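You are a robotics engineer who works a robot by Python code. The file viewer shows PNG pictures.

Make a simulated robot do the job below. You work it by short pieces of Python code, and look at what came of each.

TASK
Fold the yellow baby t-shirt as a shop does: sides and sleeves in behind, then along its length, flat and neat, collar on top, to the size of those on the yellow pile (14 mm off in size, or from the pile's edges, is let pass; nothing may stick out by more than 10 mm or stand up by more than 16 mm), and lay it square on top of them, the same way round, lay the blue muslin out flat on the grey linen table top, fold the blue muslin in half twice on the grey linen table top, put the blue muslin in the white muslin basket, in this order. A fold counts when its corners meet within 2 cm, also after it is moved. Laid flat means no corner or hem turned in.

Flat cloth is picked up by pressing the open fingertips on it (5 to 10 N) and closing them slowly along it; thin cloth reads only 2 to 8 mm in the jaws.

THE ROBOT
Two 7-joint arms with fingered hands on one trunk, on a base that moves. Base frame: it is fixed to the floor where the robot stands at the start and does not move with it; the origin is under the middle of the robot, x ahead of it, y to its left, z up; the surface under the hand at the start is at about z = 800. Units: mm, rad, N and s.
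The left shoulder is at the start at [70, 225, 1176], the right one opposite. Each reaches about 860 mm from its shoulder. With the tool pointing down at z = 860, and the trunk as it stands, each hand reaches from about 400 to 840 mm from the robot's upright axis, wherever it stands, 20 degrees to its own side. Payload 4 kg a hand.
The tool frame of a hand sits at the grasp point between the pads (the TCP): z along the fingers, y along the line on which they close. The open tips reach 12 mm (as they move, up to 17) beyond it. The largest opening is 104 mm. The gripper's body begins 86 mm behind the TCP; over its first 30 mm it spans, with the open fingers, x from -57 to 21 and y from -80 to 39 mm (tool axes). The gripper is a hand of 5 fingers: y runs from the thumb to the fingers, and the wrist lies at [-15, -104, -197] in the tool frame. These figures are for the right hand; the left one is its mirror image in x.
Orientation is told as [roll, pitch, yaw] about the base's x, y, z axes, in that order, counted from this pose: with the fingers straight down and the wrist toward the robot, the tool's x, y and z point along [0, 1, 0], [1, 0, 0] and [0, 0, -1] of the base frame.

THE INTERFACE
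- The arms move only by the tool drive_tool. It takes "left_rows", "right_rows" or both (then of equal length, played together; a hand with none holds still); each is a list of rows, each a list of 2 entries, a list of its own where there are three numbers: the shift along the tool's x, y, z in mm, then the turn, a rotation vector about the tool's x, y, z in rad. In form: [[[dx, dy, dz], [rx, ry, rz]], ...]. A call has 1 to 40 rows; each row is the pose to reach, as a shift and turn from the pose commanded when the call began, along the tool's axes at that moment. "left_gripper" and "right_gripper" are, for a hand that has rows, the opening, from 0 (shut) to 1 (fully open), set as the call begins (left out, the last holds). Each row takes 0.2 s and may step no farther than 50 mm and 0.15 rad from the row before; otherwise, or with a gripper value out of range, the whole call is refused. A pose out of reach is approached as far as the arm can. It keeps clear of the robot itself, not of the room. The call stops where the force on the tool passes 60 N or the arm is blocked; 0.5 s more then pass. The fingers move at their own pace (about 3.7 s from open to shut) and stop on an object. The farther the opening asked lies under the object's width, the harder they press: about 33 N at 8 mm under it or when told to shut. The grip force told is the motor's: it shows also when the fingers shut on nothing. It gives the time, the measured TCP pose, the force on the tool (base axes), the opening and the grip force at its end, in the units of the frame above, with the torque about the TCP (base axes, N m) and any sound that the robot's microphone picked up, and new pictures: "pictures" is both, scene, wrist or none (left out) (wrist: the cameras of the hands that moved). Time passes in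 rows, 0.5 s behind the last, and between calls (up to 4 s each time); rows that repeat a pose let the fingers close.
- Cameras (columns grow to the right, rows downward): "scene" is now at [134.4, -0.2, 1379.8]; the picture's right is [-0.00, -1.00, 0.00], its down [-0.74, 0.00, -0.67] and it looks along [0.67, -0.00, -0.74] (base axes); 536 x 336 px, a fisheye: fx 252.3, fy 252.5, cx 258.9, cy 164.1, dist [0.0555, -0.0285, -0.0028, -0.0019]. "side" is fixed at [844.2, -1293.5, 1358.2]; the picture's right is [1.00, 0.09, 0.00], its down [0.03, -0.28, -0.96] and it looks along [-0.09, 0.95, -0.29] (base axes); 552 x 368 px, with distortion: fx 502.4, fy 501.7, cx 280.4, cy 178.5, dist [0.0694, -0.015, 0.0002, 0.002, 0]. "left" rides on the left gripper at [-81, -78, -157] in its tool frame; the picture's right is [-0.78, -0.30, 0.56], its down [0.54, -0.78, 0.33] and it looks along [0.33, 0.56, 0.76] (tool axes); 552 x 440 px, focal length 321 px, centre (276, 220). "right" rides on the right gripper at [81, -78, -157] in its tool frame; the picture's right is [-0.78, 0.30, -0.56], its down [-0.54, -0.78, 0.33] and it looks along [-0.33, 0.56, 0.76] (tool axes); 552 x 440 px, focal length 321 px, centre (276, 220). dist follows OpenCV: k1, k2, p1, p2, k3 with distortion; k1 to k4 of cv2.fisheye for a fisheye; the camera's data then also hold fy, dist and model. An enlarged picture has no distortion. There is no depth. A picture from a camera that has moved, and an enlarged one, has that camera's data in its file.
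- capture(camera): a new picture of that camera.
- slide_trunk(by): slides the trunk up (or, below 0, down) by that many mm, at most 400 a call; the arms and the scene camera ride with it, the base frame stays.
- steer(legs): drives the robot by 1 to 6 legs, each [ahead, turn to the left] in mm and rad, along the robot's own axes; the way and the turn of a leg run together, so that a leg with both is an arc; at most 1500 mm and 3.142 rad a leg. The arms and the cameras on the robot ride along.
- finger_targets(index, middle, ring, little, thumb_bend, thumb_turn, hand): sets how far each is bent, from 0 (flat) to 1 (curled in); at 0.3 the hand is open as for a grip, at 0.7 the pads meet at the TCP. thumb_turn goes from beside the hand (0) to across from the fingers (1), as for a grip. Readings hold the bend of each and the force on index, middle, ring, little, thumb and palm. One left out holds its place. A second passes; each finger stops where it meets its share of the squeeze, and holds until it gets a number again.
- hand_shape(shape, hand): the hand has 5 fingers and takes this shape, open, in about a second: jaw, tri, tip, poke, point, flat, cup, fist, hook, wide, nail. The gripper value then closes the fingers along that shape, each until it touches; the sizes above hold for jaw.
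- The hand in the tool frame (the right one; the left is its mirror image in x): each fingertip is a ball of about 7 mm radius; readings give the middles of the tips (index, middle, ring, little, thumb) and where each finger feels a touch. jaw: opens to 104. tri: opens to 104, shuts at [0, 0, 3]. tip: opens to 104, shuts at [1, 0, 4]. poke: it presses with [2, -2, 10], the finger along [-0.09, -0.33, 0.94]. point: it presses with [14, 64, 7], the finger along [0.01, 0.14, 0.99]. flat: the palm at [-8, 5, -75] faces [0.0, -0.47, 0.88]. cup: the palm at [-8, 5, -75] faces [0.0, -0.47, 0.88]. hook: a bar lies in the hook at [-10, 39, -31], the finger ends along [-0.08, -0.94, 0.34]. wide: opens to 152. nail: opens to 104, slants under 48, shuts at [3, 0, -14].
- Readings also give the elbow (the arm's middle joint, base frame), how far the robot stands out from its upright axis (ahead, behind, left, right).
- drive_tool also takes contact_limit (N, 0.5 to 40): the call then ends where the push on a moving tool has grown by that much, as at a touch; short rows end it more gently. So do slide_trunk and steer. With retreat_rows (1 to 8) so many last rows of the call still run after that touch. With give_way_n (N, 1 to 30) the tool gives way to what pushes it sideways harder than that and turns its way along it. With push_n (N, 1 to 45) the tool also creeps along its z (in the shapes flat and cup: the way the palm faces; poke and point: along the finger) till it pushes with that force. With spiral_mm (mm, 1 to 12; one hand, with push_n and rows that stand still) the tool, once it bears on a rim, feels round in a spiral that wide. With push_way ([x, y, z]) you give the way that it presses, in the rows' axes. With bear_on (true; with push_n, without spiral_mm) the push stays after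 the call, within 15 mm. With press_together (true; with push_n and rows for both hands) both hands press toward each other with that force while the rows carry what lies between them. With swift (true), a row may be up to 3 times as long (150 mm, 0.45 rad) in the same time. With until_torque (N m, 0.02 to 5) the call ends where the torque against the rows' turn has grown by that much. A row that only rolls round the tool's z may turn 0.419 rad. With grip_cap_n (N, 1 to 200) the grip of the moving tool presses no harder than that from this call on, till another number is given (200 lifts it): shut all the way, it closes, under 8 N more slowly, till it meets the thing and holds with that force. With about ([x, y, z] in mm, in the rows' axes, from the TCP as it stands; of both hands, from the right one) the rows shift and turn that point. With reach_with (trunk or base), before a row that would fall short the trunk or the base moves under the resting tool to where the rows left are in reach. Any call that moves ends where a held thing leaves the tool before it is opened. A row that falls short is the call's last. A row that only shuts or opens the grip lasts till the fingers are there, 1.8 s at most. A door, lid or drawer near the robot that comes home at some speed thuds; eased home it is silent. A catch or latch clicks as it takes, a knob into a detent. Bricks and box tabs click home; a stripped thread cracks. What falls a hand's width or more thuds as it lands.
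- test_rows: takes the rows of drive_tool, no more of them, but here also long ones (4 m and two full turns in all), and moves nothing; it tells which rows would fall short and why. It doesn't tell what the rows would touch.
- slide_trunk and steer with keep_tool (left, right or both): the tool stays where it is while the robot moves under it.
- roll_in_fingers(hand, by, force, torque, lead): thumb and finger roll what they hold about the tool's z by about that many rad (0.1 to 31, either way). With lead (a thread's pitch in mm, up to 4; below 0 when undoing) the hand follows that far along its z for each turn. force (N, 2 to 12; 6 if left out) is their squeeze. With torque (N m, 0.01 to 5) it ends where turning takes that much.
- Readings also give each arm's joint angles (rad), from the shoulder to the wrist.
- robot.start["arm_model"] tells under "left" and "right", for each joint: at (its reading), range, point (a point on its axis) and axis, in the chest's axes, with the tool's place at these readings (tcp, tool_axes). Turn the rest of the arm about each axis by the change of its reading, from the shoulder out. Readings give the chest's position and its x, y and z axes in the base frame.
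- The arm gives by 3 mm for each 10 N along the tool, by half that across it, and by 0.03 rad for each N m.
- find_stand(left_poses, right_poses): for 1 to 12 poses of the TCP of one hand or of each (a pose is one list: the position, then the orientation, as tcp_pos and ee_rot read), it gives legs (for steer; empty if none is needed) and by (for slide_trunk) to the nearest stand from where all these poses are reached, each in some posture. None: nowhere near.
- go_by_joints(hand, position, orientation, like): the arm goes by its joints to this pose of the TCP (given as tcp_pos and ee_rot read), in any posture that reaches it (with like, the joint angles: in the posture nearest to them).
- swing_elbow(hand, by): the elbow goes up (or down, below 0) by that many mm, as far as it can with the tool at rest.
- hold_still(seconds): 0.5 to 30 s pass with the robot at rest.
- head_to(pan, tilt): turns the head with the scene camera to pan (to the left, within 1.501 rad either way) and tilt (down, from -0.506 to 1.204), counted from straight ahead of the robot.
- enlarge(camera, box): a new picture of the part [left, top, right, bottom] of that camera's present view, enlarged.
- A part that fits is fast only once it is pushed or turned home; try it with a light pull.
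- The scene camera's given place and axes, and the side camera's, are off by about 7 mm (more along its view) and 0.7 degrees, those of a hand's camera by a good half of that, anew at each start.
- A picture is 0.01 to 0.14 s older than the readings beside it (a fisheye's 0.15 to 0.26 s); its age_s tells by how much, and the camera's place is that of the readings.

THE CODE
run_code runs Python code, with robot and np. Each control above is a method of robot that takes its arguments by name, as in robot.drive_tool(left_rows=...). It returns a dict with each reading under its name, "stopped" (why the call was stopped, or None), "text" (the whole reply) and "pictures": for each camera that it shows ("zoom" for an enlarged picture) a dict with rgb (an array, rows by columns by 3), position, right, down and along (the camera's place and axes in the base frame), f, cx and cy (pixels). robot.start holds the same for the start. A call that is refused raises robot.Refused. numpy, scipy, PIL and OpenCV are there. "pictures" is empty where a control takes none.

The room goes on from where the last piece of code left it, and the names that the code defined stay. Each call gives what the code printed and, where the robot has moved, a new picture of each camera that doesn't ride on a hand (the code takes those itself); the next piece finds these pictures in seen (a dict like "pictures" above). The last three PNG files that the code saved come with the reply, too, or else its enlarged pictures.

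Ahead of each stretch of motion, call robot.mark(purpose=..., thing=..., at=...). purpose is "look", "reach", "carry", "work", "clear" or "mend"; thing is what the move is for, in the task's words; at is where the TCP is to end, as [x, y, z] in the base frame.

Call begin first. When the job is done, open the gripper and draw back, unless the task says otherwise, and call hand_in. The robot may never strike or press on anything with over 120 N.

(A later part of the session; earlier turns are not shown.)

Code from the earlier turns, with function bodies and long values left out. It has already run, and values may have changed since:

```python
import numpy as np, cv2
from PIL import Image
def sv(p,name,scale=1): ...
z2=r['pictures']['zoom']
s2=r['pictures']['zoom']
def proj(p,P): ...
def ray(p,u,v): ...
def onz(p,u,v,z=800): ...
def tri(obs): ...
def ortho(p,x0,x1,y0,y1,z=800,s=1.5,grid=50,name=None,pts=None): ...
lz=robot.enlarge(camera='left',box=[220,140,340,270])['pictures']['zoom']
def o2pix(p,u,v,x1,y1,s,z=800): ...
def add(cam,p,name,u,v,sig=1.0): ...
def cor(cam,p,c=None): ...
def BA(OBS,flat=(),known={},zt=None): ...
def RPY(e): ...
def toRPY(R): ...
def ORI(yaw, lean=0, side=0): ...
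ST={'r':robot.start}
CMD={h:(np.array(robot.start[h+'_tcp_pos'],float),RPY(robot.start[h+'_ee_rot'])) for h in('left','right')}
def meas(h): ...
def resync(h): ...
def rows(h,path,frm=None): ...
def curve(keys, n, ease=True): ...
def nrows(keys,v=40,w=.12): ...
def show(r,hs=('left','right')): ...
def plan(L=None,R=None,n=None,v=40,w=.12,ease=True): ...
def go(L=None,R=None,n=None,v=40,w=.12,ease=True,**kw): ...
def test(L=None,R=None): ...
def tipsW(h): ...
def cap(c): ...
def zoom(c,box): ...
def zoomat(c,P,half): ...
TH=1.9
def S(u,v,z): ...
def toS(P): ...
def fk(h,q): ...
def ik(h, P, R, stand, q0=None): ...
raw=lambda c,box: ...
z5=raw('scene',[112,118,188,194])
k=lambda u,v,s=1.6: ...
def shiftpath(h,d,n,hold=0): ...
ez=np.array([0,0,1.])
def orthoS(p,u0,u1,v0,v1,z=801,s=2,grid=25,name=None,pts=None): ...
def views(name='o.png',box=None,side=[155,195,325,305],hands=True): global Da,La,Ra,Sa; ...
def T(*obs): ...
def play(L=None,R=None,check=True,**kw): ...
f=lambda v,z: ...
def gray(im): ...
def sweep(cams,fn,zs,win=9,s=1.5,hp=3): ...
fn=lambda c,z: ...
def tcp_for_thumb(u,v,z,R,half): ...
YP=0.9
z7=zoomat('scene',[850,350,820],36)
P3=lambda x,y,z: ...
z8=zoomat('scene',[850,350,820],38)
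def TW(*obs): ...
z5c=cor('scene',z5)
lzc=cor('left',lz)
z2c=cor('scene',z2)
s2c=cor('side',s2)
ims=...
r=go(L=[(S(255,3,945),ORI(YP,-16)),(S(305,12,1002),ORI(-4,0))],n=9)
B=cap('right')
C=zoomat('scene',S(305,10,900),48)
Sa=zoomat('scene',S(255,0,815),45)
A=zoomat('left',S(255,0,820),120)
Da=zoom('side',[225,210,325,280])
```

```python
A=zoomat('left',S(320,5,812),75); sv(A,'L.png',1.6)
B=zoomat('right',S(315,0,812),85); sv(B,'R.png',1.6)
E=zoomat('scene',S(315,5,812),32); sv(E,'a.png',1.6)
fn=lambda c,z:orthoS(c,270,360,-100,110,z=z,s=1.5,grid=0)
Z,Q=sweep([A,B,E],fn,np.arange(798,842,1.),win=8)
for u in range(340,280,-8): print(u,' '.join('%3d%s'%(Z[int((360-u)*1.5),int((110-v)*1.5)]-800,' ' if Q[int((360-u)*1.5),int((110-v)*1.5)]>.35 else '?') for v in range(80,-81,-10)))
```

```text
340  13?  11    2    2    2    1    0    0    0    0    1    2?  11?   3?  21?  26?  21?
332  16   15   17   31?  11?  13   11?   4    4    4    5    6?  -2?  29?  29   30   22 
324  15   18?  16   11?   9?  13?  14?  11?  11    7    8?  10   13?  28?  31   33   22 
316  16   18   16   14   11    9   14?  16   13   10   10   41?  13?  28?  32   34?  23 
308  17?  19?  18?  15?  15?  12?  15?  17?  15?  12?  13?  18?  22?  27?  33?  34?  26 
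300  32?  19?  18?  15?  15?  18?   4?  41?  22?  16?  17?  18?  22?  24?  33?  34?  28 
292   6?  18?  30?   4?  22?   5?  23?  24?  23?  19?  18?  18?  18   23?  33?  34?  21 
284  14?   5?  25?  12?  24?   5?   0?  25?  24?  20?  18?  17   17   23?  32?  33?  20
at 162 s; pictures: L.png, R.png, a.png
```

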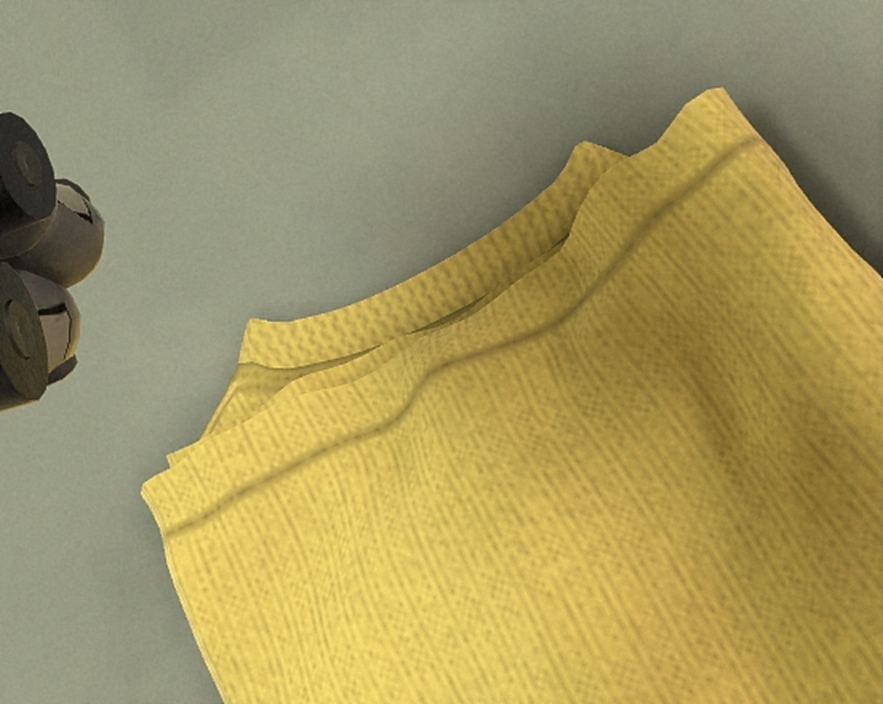

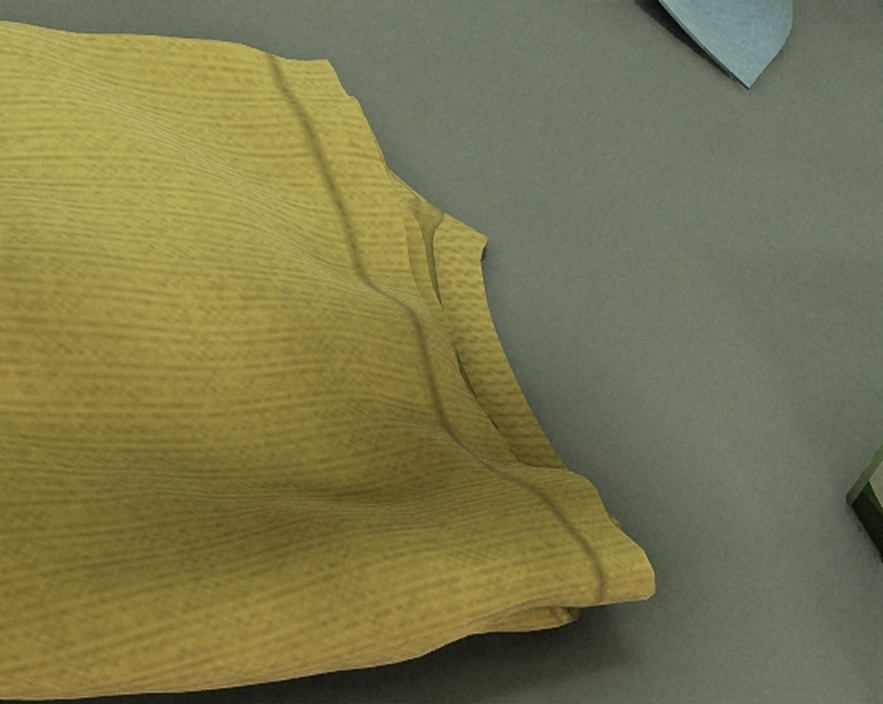

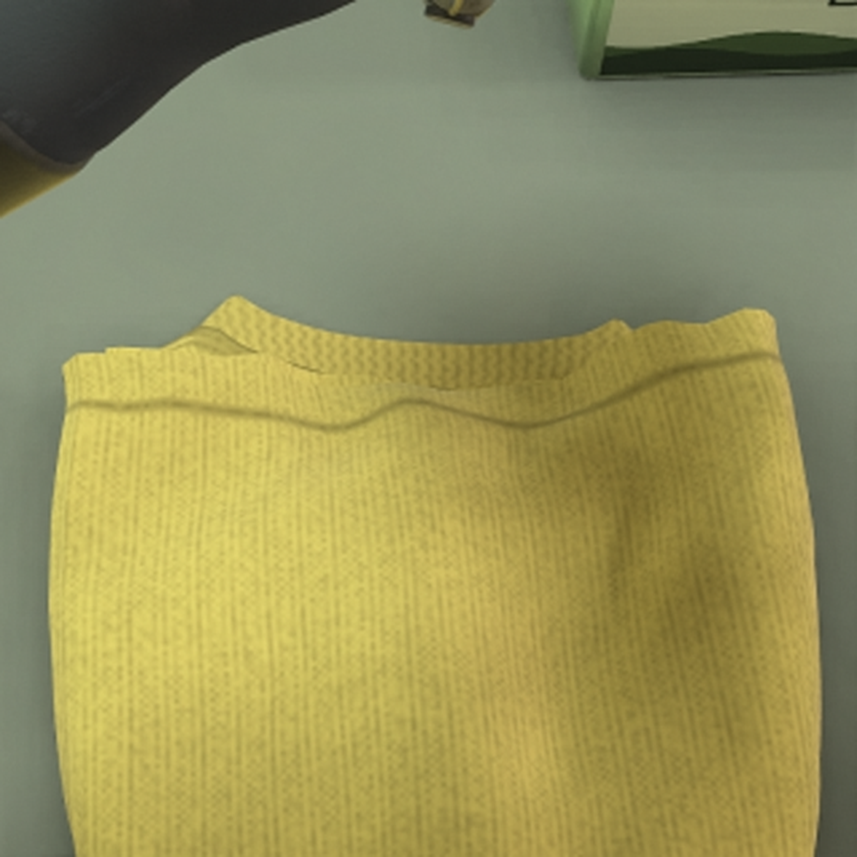

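```python
O35=ORI(-90+TH,-35,-10)
pre=[(S(300,110,930),ORI(-60,-20)),(S(303,108,853),O35),(S(303,92,829),O35),(S(303,83,820.5),O35)]
turn=[(S(292,80,862),ORI(-90+TH,-38,10)),(S(243,76,912),ORI(-90+TH,-42,40)),(S(175,74,928),ORI(-90+TH,-45,68)),(S(110,74,903),ORI(-90+TH,-45,85)),(S(72,76,872),ORI(-90+TH,-45,88))]
pl=plan(L=pre); print(len(pl['L']))
t=test(L=curve([CMD['left']]+pre,18)+curve([pre[-1]]+turn,22))
q=np.array(ST['r']['left_joint angles'])
for P,R in pre+turn:
    q,e,pts=ik('left',P,R,(244,0,0,1256),q); print(P.round(),'err %.1f'%e,q.round(2),'elb',pts[3].round(),'wr',pts[5].round(),'cam',(P+R@np.array([-81,-78,-157])).round())
```

```text
19
every row is in reach
left fingertips at the last pose, as now bent (base frame): [[529.0, -28.0, 866.0], [528.0, -30.0, 883.0], [525.0, -28.0, 900.0], [516.0, -20.0, 915.0], [534.0, -22.0, 874.0]]
[753.  17. 930.] err 0.0 [ 0.64  0.63 -0.93  1.87  1.02 -0.75 -0.16] elb [ 488.  406. 1041.] wr [ 683.  168. 1080.] cam [ 619.   86. 1051.]
[756.  15. 853.] err 0.0 [ 0.65  0.43 -0.89  1.15  2.08 -1.06 -1.43] elb [ 510.  348. 1021.] wr [782. 214. 951.] cam [685. 166. 950.]
[756.  -1. 829.] err 0.0 [ 0.66  0.37 -0.92  1.05  2.09 -1.05 -1.49] elb [ 515.  329. 1015.] wr [782. 198. 927.] cam [686. 150. 926.]
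[757. -10. 820.] err 0.0 [ 0.66  0.34 -0.94  1.01  2.11 -1.04 -1.52] elb [ 518.  321. 1014.] wr [782. 189. 918.] cam [686. 141. 917.]
[746. -14. 862.] err 0.0 [ 0.52  0.44 -0.81  1.37  1.97 -0.9  -1.66] elb [476. 352. 998.] wr [738. 190. 954.] cam [648. 141. 922.]
[697. -19. 912.] err 0.0 [ 0.22  0.47 -0.61  1.76  1.79 -0.82 -2.  ] elb [396. 365. 968.] wr [652. 189. 980.] cam [588. 140. 909.]
[629. -23. 928.] err 0.0 [-0.09  0.43 -0.48  1.97  1.74 -0.83 -2.57] elb [305. 355. 952.] wr [567. 188. 967.] cam [541. 140. 874.]
[564. -26. 903.] err 13.5 [-0.41  0.19 -0.27  2.04  1.57 -1.08 -2.98] elb [202. 281. 950.] wr [497. 184. 938.] cam [496. 138. 827.]
[526. -25. 872.] err 45.2 [-0.43  0.37 -0.45  2.09  1.57 -0.85 -2.98] elb [202. 338. 966.] wr [465. 175. 936.] cam [462. 139. 793.]
at 164 s; pictures: scene, side
```

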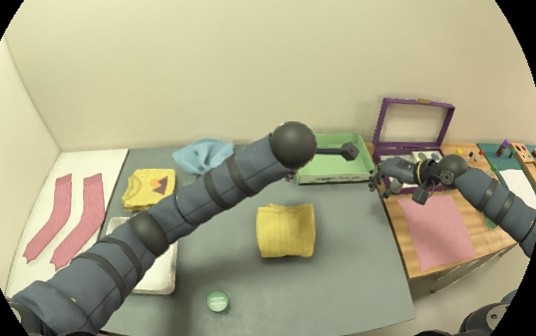

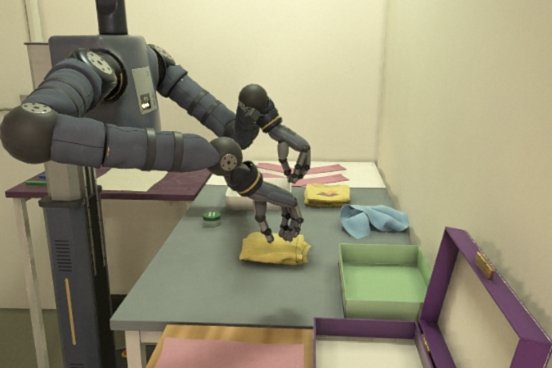

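```python
robot.mark(purpose='mend',thing='yellow baby t-shirt',at=S(303,83,821).tolist())
r=go(L=pre,lg=.17)
r=play(L=shiftpath('left',S(303,79,821)-CMD['left'][0],3,2),lg=0,grip_cap_n=12)
A=zoomat('left',meas('left')[0],110)
turn=[(S(292,78,862),ORI(-90+TH,-35,8)),(S(243,74,912),ORI(-96,-33,32))]
robot.mark(purpose='mend',thing='yellow baby t-shirt',at=S(243,74,912).tolist())
r=go(L=turn,n=7)
B=cap('right'); Image.fromarray(np.hstack([A['rgb'],B['rgb']])).save('LR.png')
Da=zoom('side',[215,180,335,280]); sv(Da,'s.png',1.6)
```

```text
t 169.5 stopped None
  left [757.4, -10.4, 820.8] [-0.22 -0.6  -1.42] F [-0.7, 2.2, 2.8] w 16.8 g 0.1 ff [0.0, 0.1, 0.1, 0.0, 1.2, 0.0]
t 170.9 stopped None
  left [757.3, -14.2, 821.1] [-0.21 -0.6  -1.42] F [-0.5, 1.3, 1.9] w 0.0 g 12.1 ff [0.0, 0.0, 0.1, 0.0, 0.0, 0.0]
t 173.6 stopped None
  left [697.6, -21.4, 911.8] [ 0.64 -0.48 -2.  ] F [0.0, 0.3, 0.1] w 0.0 g 12.2 ff [0.0, 0.0, 0.0, 0.1, 0.0, 0.0]
at 174 s; pictures: scene, side, LR.png, s.png
```

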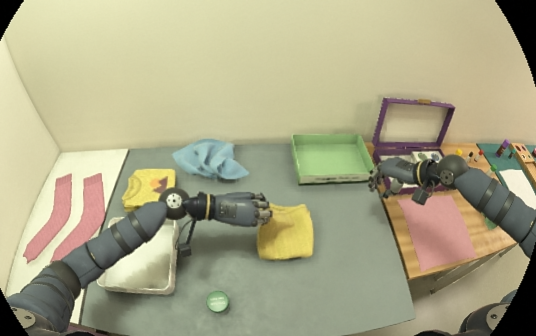

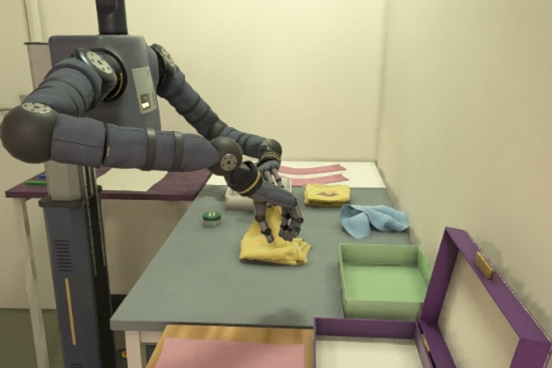

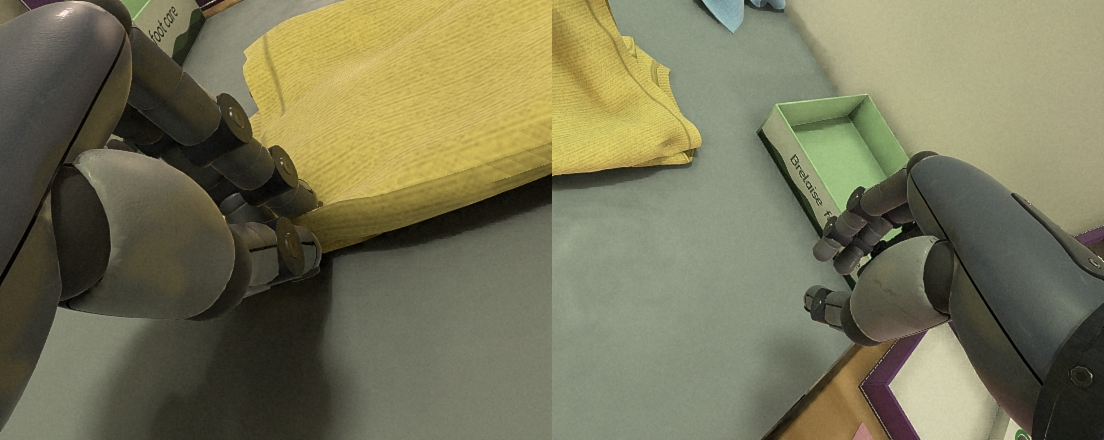

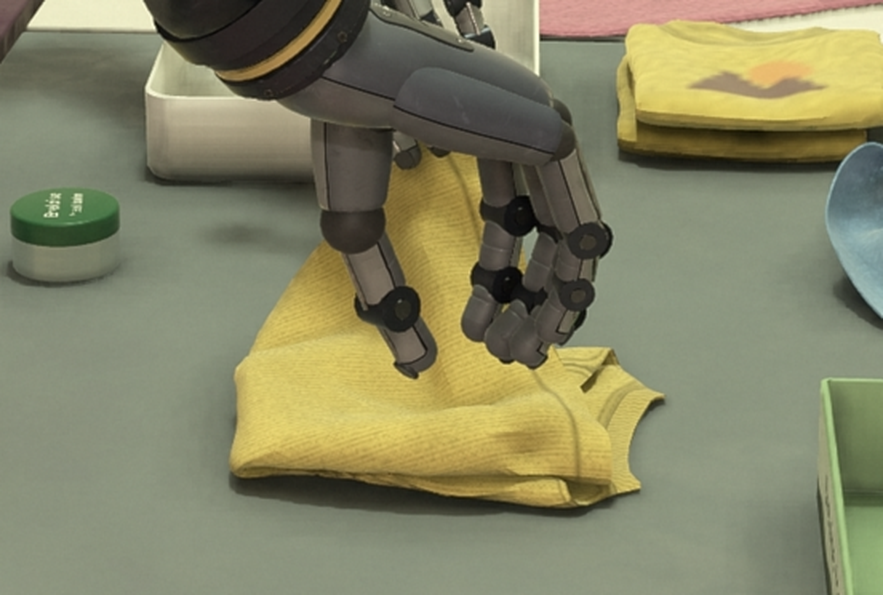

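```python
B=zoomat('right',S(310,-45,825),75); sv(B,'R.png',1.6)
E=zoomat('scene',S(290,-20,830),36); sv(E,'a.png',1.6)
C=zoomat('side',S(310,-60,820),20); sv(C,'s.png',1.5)
```

```text
at 174 s; pictures: R.png, a.png, s.png
```

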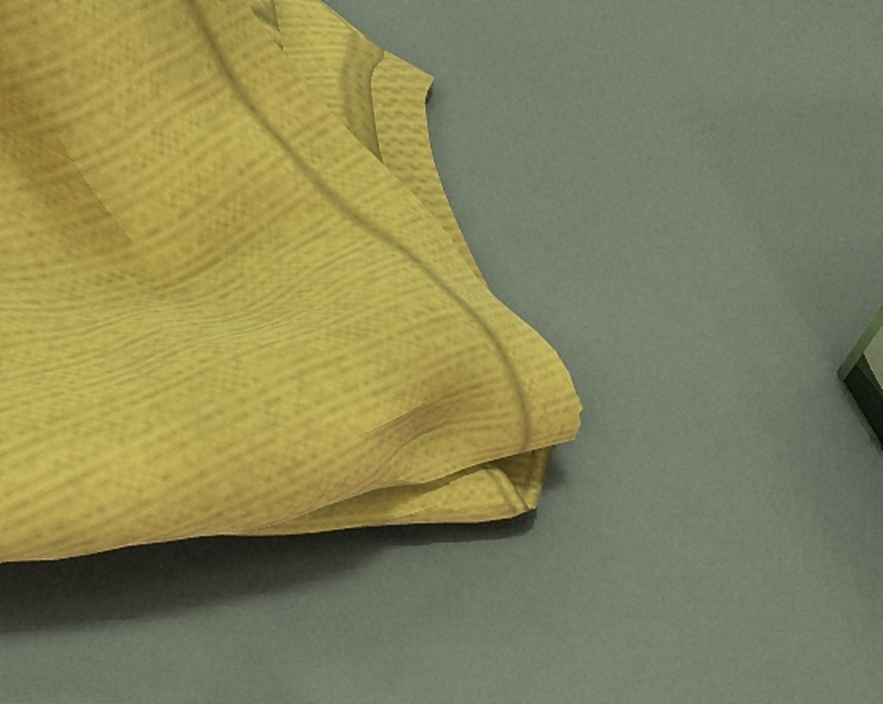

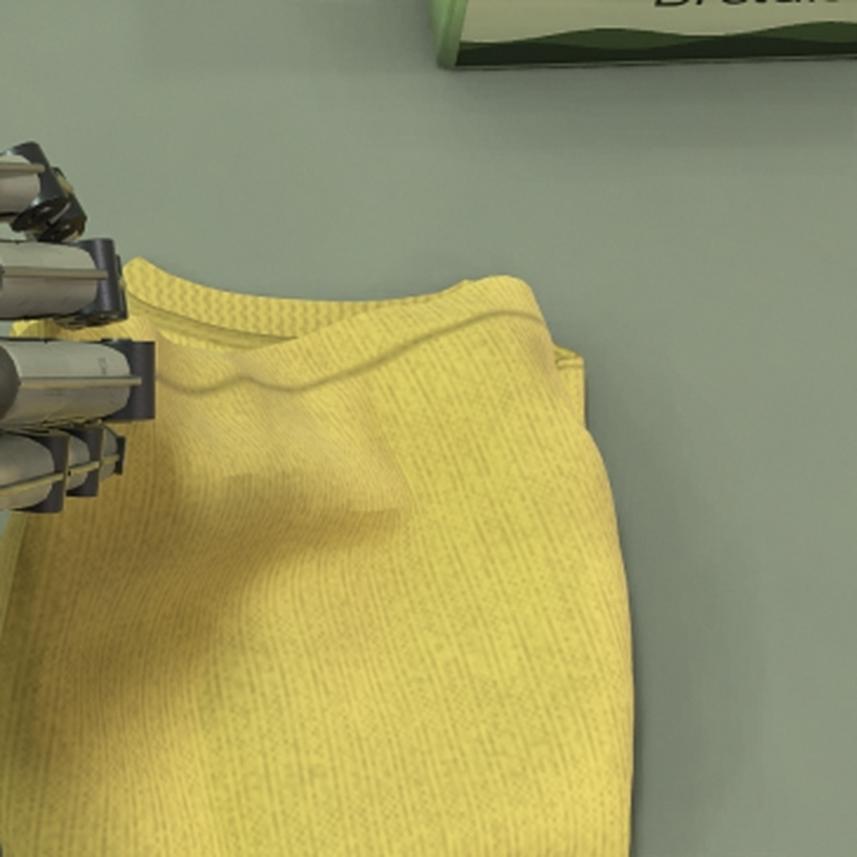

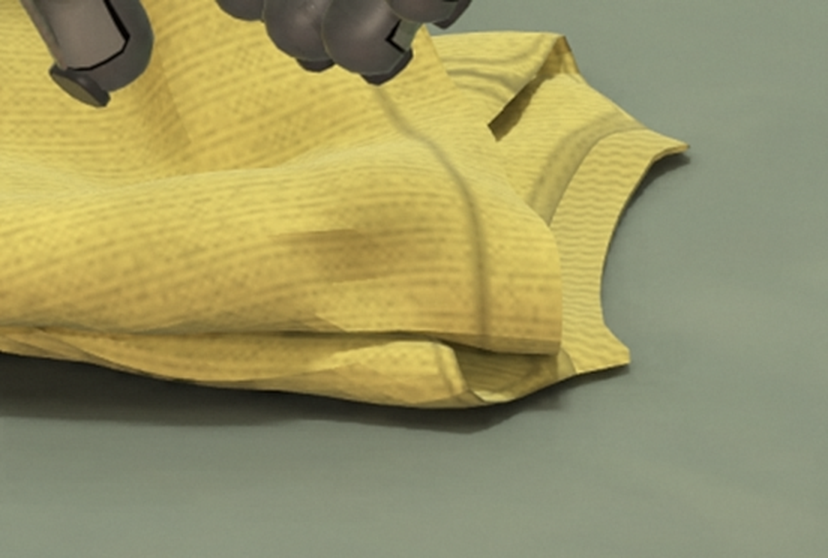

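```python
fn=lambda c,z:orthoS(c,250,350,-90,50,z=z,s=1.5,grid=0)
Z,Q=sweep([B,E,C],fn,np.arange(798,890,1.),win=8)
print('   ',' '.join('%4d'%v for v in range(40,-81,-10)))
for u in range(334,255,-8): print(u,' '.join('%3d%s'%(Z[int((350-u)*1.5),int((50-v)*1.5)]-800,' ' if Q[int((350-u)*1.5),int((50-v)*1.5)]>.3 else '?') for v in range(40,-81,-10)))
print('hemline R edge',T((B,527,440,1.6),(C,487,325,1.5)), 'corner',T((B,579,425,1.6),(C,560,320,1.5)), T((B,556,350,1.6),(E,495,277,1.6),(C,550,228,1.5)))
print('shoulder',T((B,533,511,1.6),(E,583,358,1.6)))
```

```text
40   30   20   10    0  -10  -20  -30  -40  -50  -60  -70  -80
334   2    1   19?  34?  33?  17?  17   20   24   28    0?  67?  76?
326   7?   1?  -1?  19?  33?  17?  20   23   27   30   20?   1   81?
318  33?  -1    1    6?  11?  17?  32?  35   33   26?  21?   2?   2?
310  24?   4    7   48?  36?  29   32   34   37   46?  51?   2   20?
302  23?  21   25   26?  34?  32   34   33?  74?  53   21?   2   20?
294  33?  34?  36?  38?  42   38   26?   4?  15?  34?  43?   7   18?
286  16?  33?   7?  31?  43?   7?   7?  16?  15?  33?  30?  19?  18?
278  26   -1?  27?  37?  41?  21?  21?  16?  30?  33?  29?  11   18?
270  26   29?  51?  38?  15?  23   28?   9?  -2?  68    1?  15   79?
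262  32?   7?  52?  12?  22   23   42?  45?   5?  68?   2?  14   -1?
hemline R edge (array([322.6, -61.8, 812.7]), array([0.5, 0.5])) corner (array([335.5, -61.1, 813.5]), array([0.3, 0.3])) (array([332.2, -49.3, 825.4]), array([0.6, 1.4, 0.8]))
shoulder (array([318.9, -74.4, 804.4]), array([1.3, 1.3]))
at 174 s; pictures: none, as the robot has not moved
```

```python
OC=ORI(-40,32); zc=OC[:,2]
pin=S(320,-49,826); dh=np.array([np.cos(np.radians(-40)),np.sin(np.radians(-40)),0])
robot.mark(purpose='mend',thing='yellow baby t-shirt',at=(pin-3.5*zc).tolist())
r=go(R=[(S(315,-130,915),ORI(-5,14)),(pin+dh*14+ez*40,OC),(pin+dh*10+ez*6,OC)],rg=.33)
print(toS(tipsW('right')).round(1).tolist(),tipsW('right')[:,2].round(1))
B1=zoomat('right',meas('right')[0],110)
r=play(R=shiftpath('right',pin-3.5*zc-CMD['right'][0],5,2),rg=0,grip_cap_n=12)
r=go(R=[(S(308,-50,862),ORI(-32,26)),(S(255,-56,912),ORI(-12,12))],n=7)
B2=zoomat('right',meas('right')[0],200)
Image.fromarray(np.hstack([B1['rgb'],B2['rgb']])).save('LR.png')
Da=zoom('side',[215,180,335,280]); sv(Da,'s.png',1.6)
A=cap('left'); sv(A,'L.png',1.4)
```

```text
t 177.9 stopped None
  right [786.1, -147.7, 831.2] [-0.    0.56 -0.7 ] F [1.6, -0.5, 0.2] w 32.5 g 0.1 ff [0.0, 0.1, 0.0, 0.0, 0.0, 0.1]
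[[345.2, -62.8], [334.7, -76.2], [325.5, -90.8], [321.4, -104.9], [311.2, -40.2]] [815.4 815.6 818.1 826.9 841.6]
t 179.7 stopped None
  right [779.3, -142.8, 828.7] [-0.    0.56 -0.7 ] F [2.2, -0.6, 1.0] w 0.0 g 12.1 ff [0.0, 0.1, 0.0, 0.0, 0.0, 0.0]
t 181.8 stopped None
  right [712.9, -150.4, 912.1] [-0.    0.21 -0.21] F [0.7, -1.4, 0.4] w 0.0 g 11.7 ff [0.0, 0.0, 0.1, 0.1, 0.0, 0.0]
at 182 s; pictures: scene, side, LR.png, s.png, L.png
```

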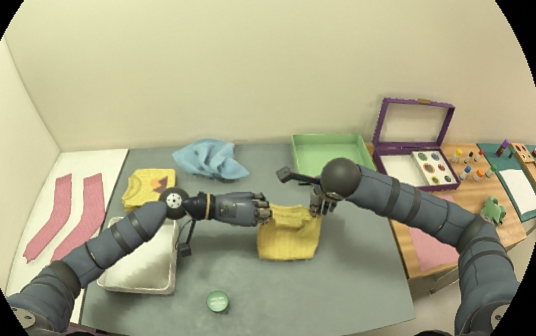

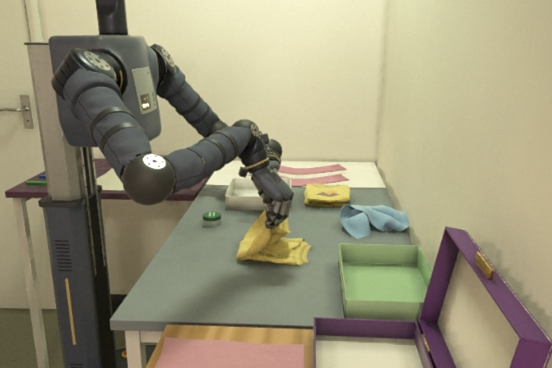

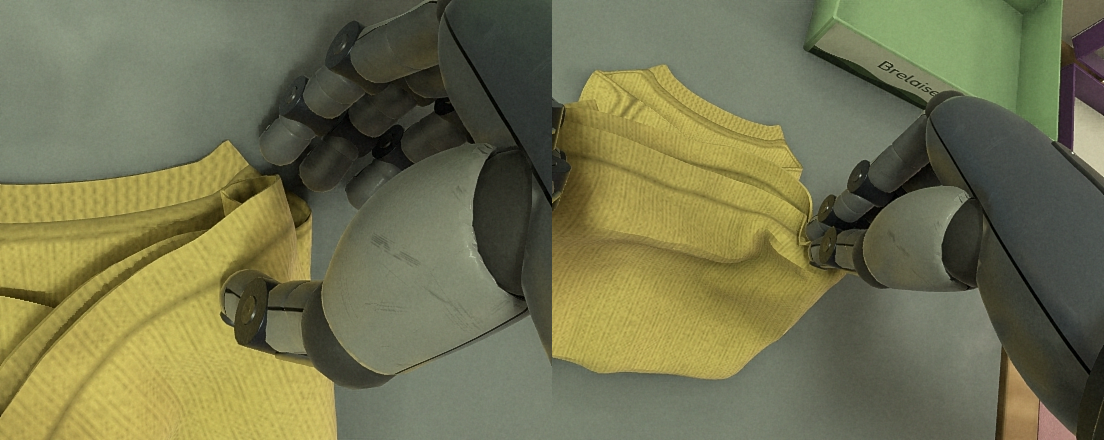

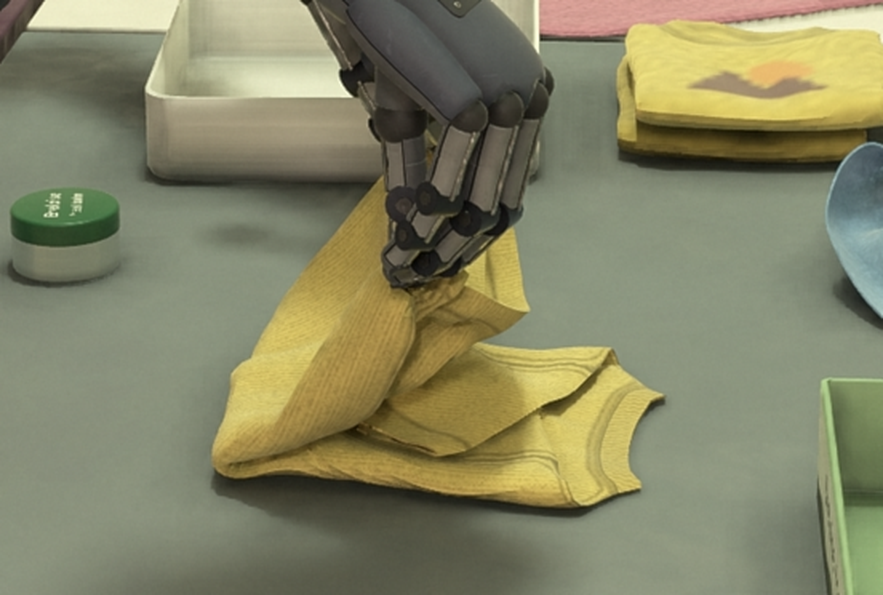

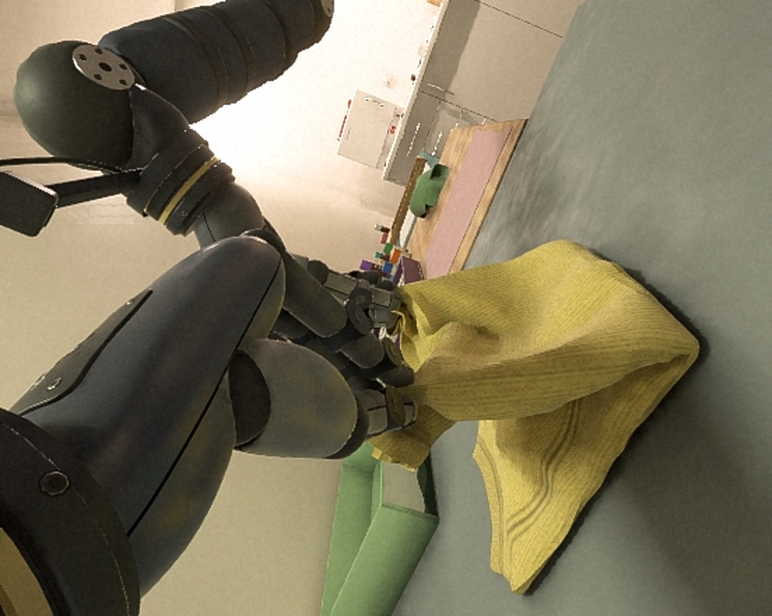

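```python
robot.mark(purpose='mend',thing='yellow baby t-shirt',at=S(55,-62,858).tolist())
pl=plan(L=[(S(178,76,930),ORI(-102,-30,45)),(S(110,78,908),ORI(-106,-27,52)),(S(62,79,864),ORI(-108,-24,52))],R=[(S(178,-60,936),ORI(8,-4)),(S(105,-62,910),ORI(28,-16)),(S(54,-63,858),ORI(40,-26))],n=11)
print([ (P+R@np.array([-81,-78,-157])).round().tolist() for P,R in pl['L'][-3:]])
r=play(**pl); print(r['left_elbow'],r['right_elbow'])
A=cap('left'); B=cap('right'); Image.fromarray(np.hstack([A['rgb'],B['rgb']])).save('LR.png')
Da=zoom('side',[165,180,325,285]); sv(Da,'s.png',1.6)
Sa=zoomat('scene',S(170,0,810),75); orthoS(Sa,-30,380,-160,160,s=2.4,z=805,name='o.png');
```

```text
[[445.0, 149.0, 888.0], [434.0, 149.0, 877.0], [426.0, 149.0, 869.0]]
Traceback (most recent call last):
  File "code75", line 5, in <module>
    r=play(**pl); print(r['left_elbow'],r['right_elbow'])
  File "code36", line 11, in play
    if 'every row' not in t['text']: raise RuntimeError(t['text'])
                                     ^^^^^^^^^^^^^^^^^^^^^^^^^^^^^
RuntimeError: right hand would fall short: row 6, 7, 8, 9, 10, 11 (row 6: joint 4 at its end (1 is at the shoulder); short by 22.0 mm and 0.122 rad; another posture of the arm reaches the last pose; with reach_with the robot looks for a place from which the rows are in reach)
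left fingertips at the last pose, as now bent (base frame): [[513.0, -28.0, 858.0], [523.0, -30.0, 871.0], [533.0, -27.0, 886.0], [534.0, -23.0, 905.0], [524.0, -18.0, 860.0]]
right fingertips at the last pose, as now bent (base frame): [[512.0, -157.0, 856.0], [523.0, -170.0, 854.0], [531.0, -186.0, 858.0], [537.0, -200.0, 869.0], [511.0, -167.0, 852.0]]
at 182 s; pictures: scene, side
```

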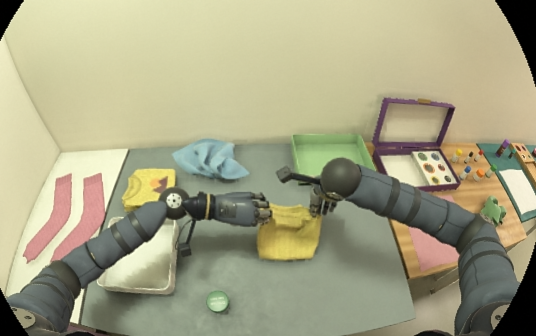

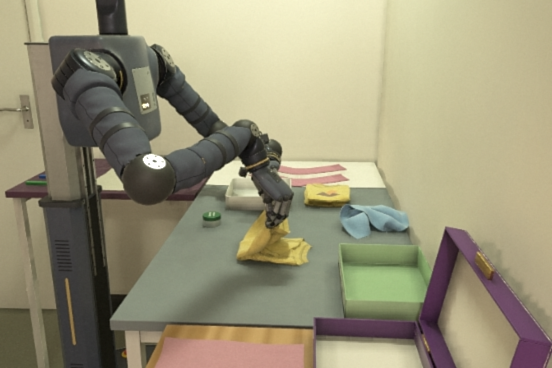

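```python
robot.mark(purpose='mend',thing='yellow baby t-shirt',at=S(170,-56,912).tolist())
r=robot.steer(legs=[[-85,0]]); ST['r']=r; show(r); print(r['robot x, y, heading'],r['chest position'])
for h in('left','right'): CMD[h]=meas(h)
pl=plan(L=[(S(110,78,905),ORI(-104,-28,48)),(S(62,79,864),ORI(-108,-24,52))],R=[(S(105,-62,906),ORI(15,-10)),(S(54,-63,858),ORI(36,-26))],n=9)
robot.mark(purpose='mend',thing='yellow baby t-shirt',at=S(54,-63,858).tolist())
r=play(**pl); print(r['left_elbow'],r['right_elbow'])
A=cap('left'); B=cap('right'); Image.fromarray(np.hstack([A['rgb'],B['rgb']])).save('LR.png')
Da=zoom('side',[165,180,325,285]); sv(Da,'s.png',1.6)
Sa=zoomat('scene',S(170,0,810),75); orthoS(Sa,-30,380,-160,160,s=2.4,z=805,name='o.png');
```

```text
t 183.7 stopped None
  left [614.3, -21.2, 911.3] [ 0.64 -0.48 -2.  ] F [-1.2, 0.1, 1.7] w 0.0 g 11.7 ff [0.0, 0.0, 0.1, 0.0, 0.1, 0.0]
  right [630.3, -150.4, 911.2] [-0.    0.21 -0.21] F [0.5, -0.4, 0.9] w 0.0 g 12.2 ff [0.0, 0.0, 0.0, 0.0, 0.0, 0.0]
[162.9, 0.7, -0.002] [162.0, -0.0, 1256.0]
Traceback (most recent call last):
  File "code76", line 7, in <module>
    r=play(**pl); print(r['left_elbow'],r['right_elbow'])
  File "code36", line 12, in play
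    r=_play(L,R,**kw)
  File "code6", line 43, in play
    r=robot.drive_tool(**a); ST['r']=r
Refused: row 5 steps farther than a row can; nothing moved
at 185 s; pictures: scene, side
```

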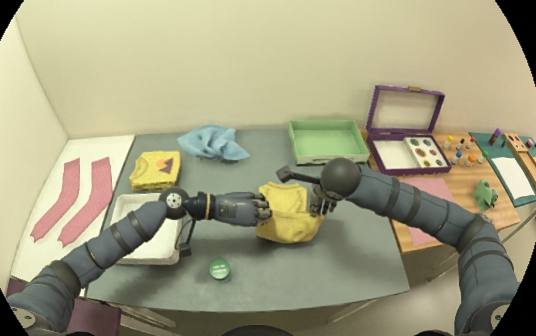

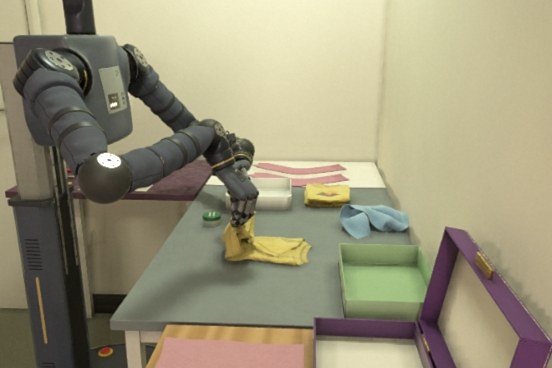

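```python
pl=plan(L=[(S(105,78,908),ORI(-104,-28,48)),(S(58,79,864),ORI(-108,-24,52))],R=[(S(103,-62,910),ORI(15,-10)),(S(50,-63,858),ORI(36,-26))])
r=play(**pl); print(r['left_elbow'],r['right_elbow'])
A=cap('left'); B=cap('right'); Image.fromarray(np.hstack([A['rgb'],B['rgb']])).save('LR.png')
Da=zoom('side',[165,180,325,285]); sv(Da,'s.png',1.6)
Sa=zoomat('scene',S(170,0,810),75); orthoS(Sa,-30,380,-160,160,s=2.4,z=805,name='o.png');
```

```text
t 192.7 stopped None
  left [510.8, -22.4, 865.0] [ 0.96 -0.25 -2.22] F [-1.3, -0.1, 1.4] w 0.0 g 12.4 ff [0.1, 0.1, 0.1, 0.1, 0.0, 0.0]
  right [507.3, -164.3, 858.4] [ 0.   -0.46  0.62] F [0.2, -1.5, -0.1] w 0.0 g 11.6 ff [0.0, 0.0, 0.0, 0.0, 0.1, 0.0]
[293.0, 427.0, 1003.0] [268.0, -533.0, 1142.0]
at 193 s; pictures: scene, side, LR.png, s.png, o.png
```

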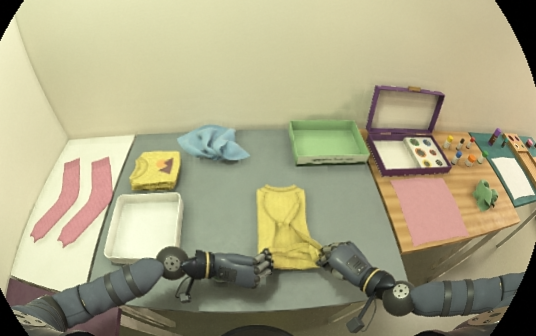

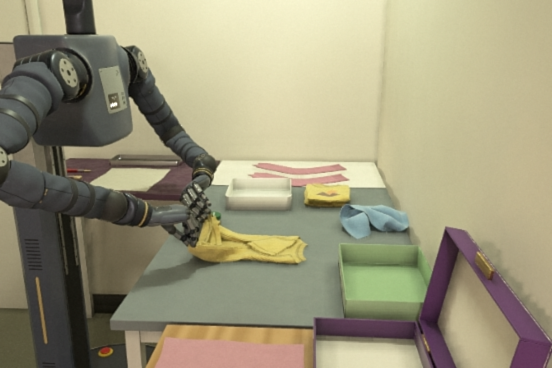

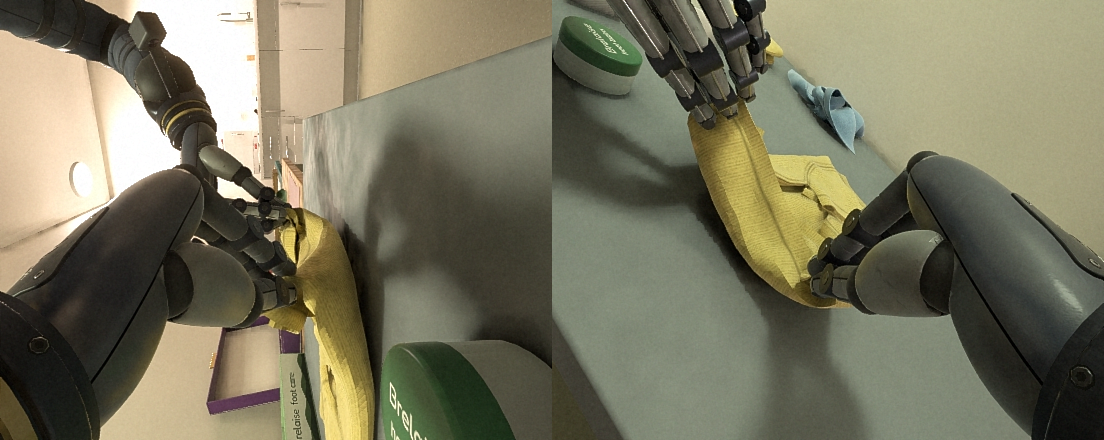

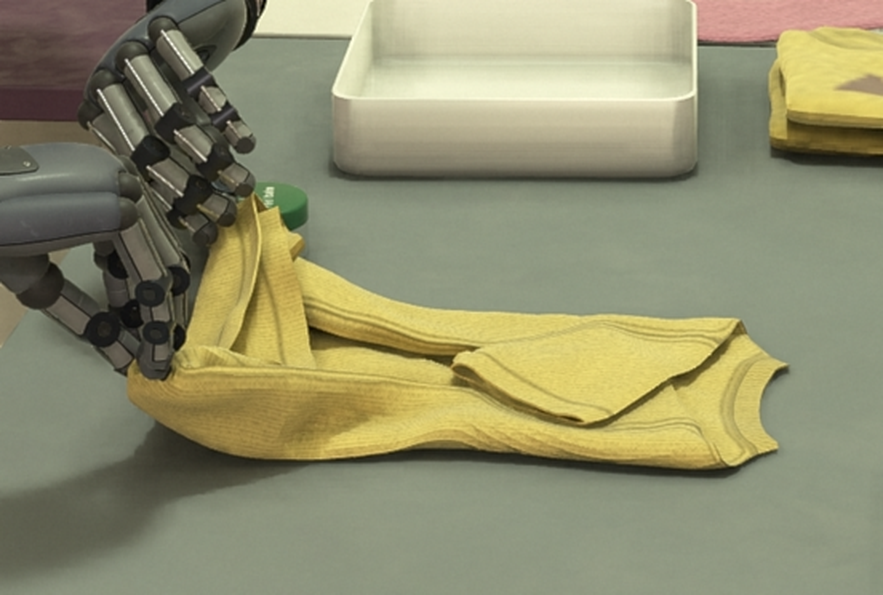

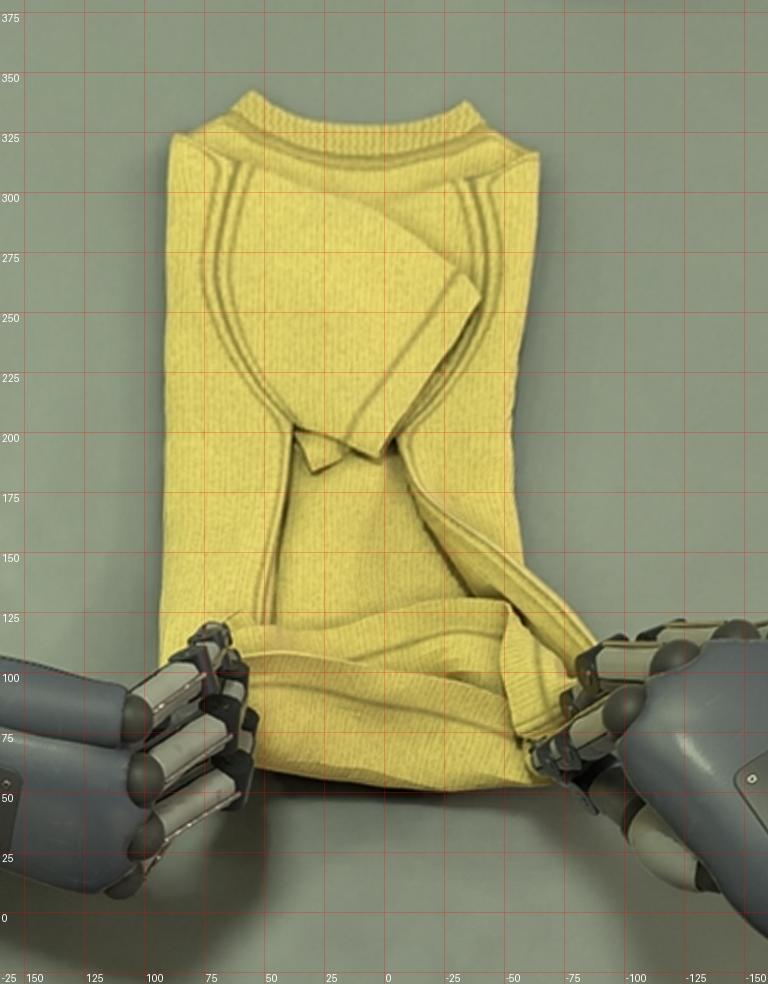

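```python
show(ST['r'])
E=zoomat('scene',S(80,5,830),42); sv(E,'a.png',1.7)
B=zoomat('right',S(70,-10,835),150); sv(B,'R.png',1.6)
C=zoomat('side',S(85,0,835),38); sv(C,'s.png',1.6)
```

```text
t 192.7 stopped None
  left [510.8, -22.4, 865.0] [ 0.96 -0.25 -2.22] F [-1.3, -0.1, 1.4] w 0.0 g 12.4 ff [0.1, 0.1, 0.1, 0.1, 0.0, 0.0]
  right [507.3, -164.3, 858.4] [ 0.   -0.46  0.62] F [0.2, -1.5, -0.1] w 0.0 g 11.6 ff [0.0, 0.0, 0.0, 0.0, 0.1, 0.0]
at 193 s; pictures: a.png, R.png, s.png
```

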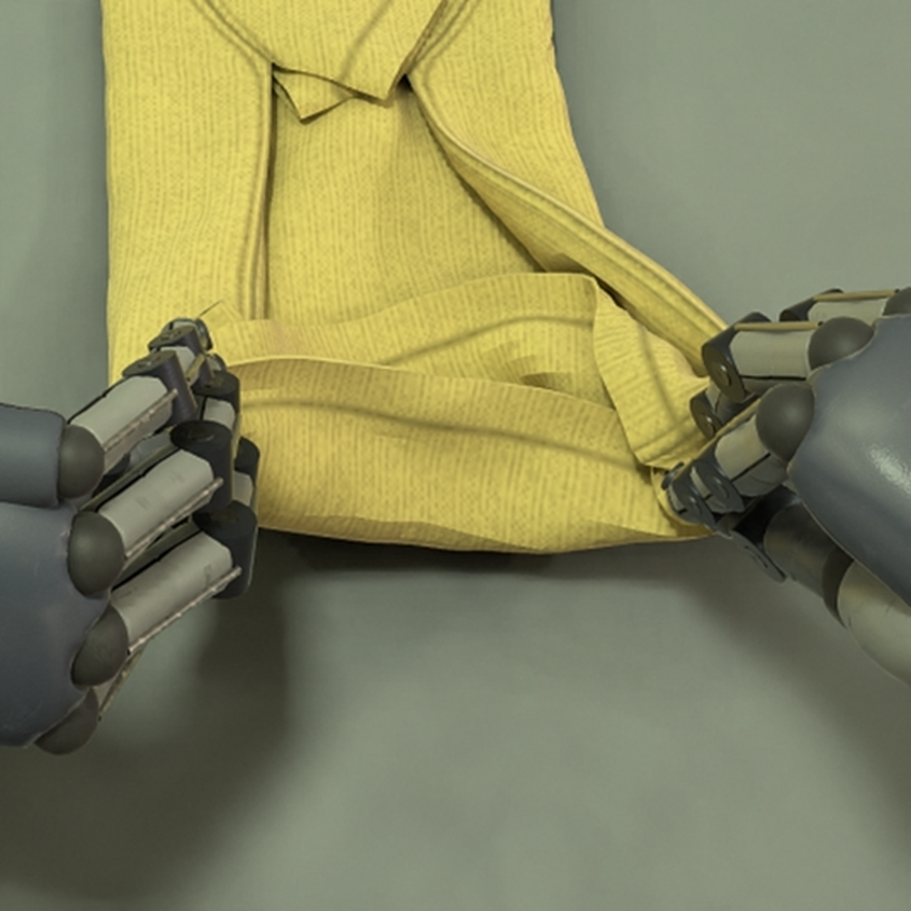

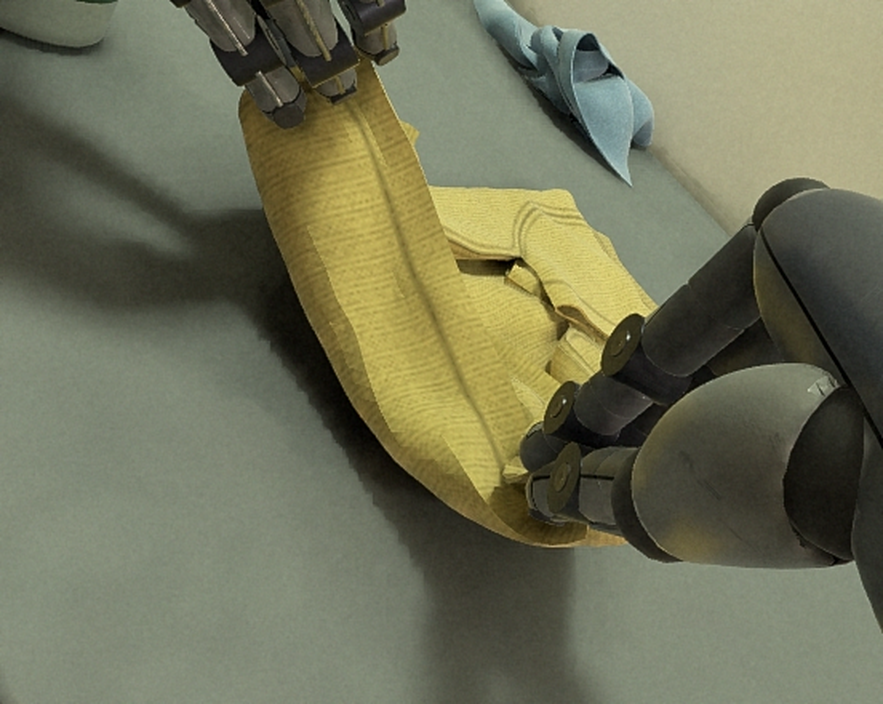

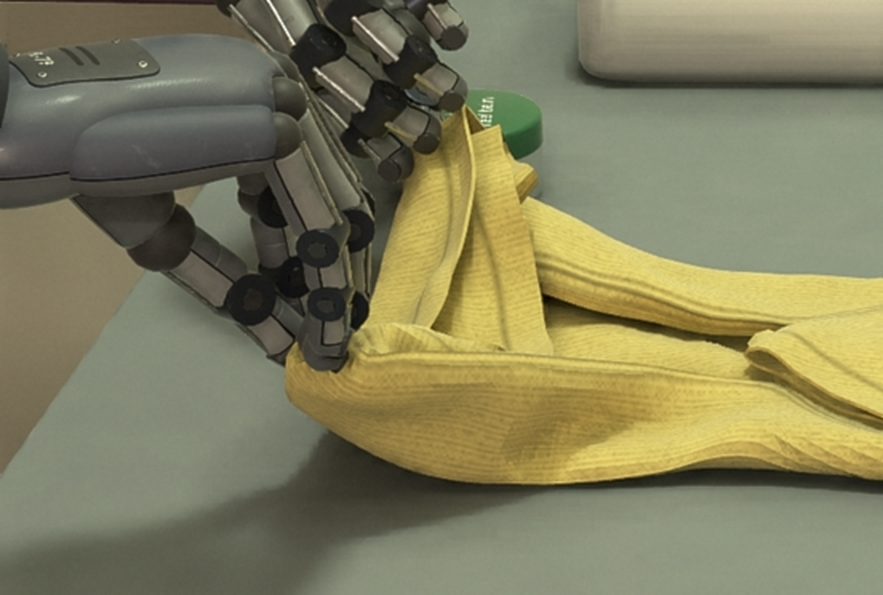

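```python
robot.mark(purpose='mend',thing='yellow baby t-shirt',at=S(22,-66,838).tolist())
OLa=ORI(-108,-24,52); ORa=ORI(36,-30)
r=go(L=[(S(26,84,853),OLa)],R=[(S(20,-66,838),ORa)],n=5)
E=zoomat('scene',S(60,5,830),42); sv(E,'a.png',1.4)
robot.mark(purpose='clear',thing='yellow baby t-shirt',at=S(-35,-70,840).tolist())
pl=plan(L=[(S(22,84,853),OLa),(S(-30,86,852),OLa)],R=[(S(16,-66,838),ORa),(S(-36,-68,836),ORa)],n=6)
pl={h:[CMD['left' if h=='L' else 'right']]*2+v for h,v in pl.items()}
r=play(**pl,lg=.16,rg=.16)
Da=zoom('side',[150,180,325,285]); sv(Da,'s.png',1.6)
Sa=zoomat('scene',S(150,0,810),75); orthoS(Sa,-60,380,-160,160,s=2.2,z=805,name='o.png');
```

```text
t 194.3 stopped None
  left [479.2, -18.5, 853.3] [ 0.96 -0.25 -2.22] F [-0.8, -1.3, 1.2] w 0.0 g 12.0 ff [0.0, 0.0, 0.0, 0.0, 0.0, 0.0]
  right [477.3, -168.3, 838.4] [ 0.   -0.53  0.62] F [0.0, -1.3, 1.1] w 0.0 g 12.4 ff [0.1, 0.0, 0.0, 0.0, 0.0, 0.0]
t 197.2 stopped None
  left [422.2, -17.9, 852.3] [ 0.96 -0.25 -2.22] F [-1.6, -0.6, 1.0] w 17.1 g 0.1 ff [0.1, 0.0, 0.0, 0.1, 0.0, 0.1]
  right [421.8, -172.0, 836.7] [ 0.   -0.53  0.62] F [-0.3, -0.8, 0.2] w 17.1 g 0.1 ff [0.1, 0.1, 0.1, 0.0, 0.0, 0.1]
at 197 s; pictures: scene, side, a.png, s.png, o.png
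```

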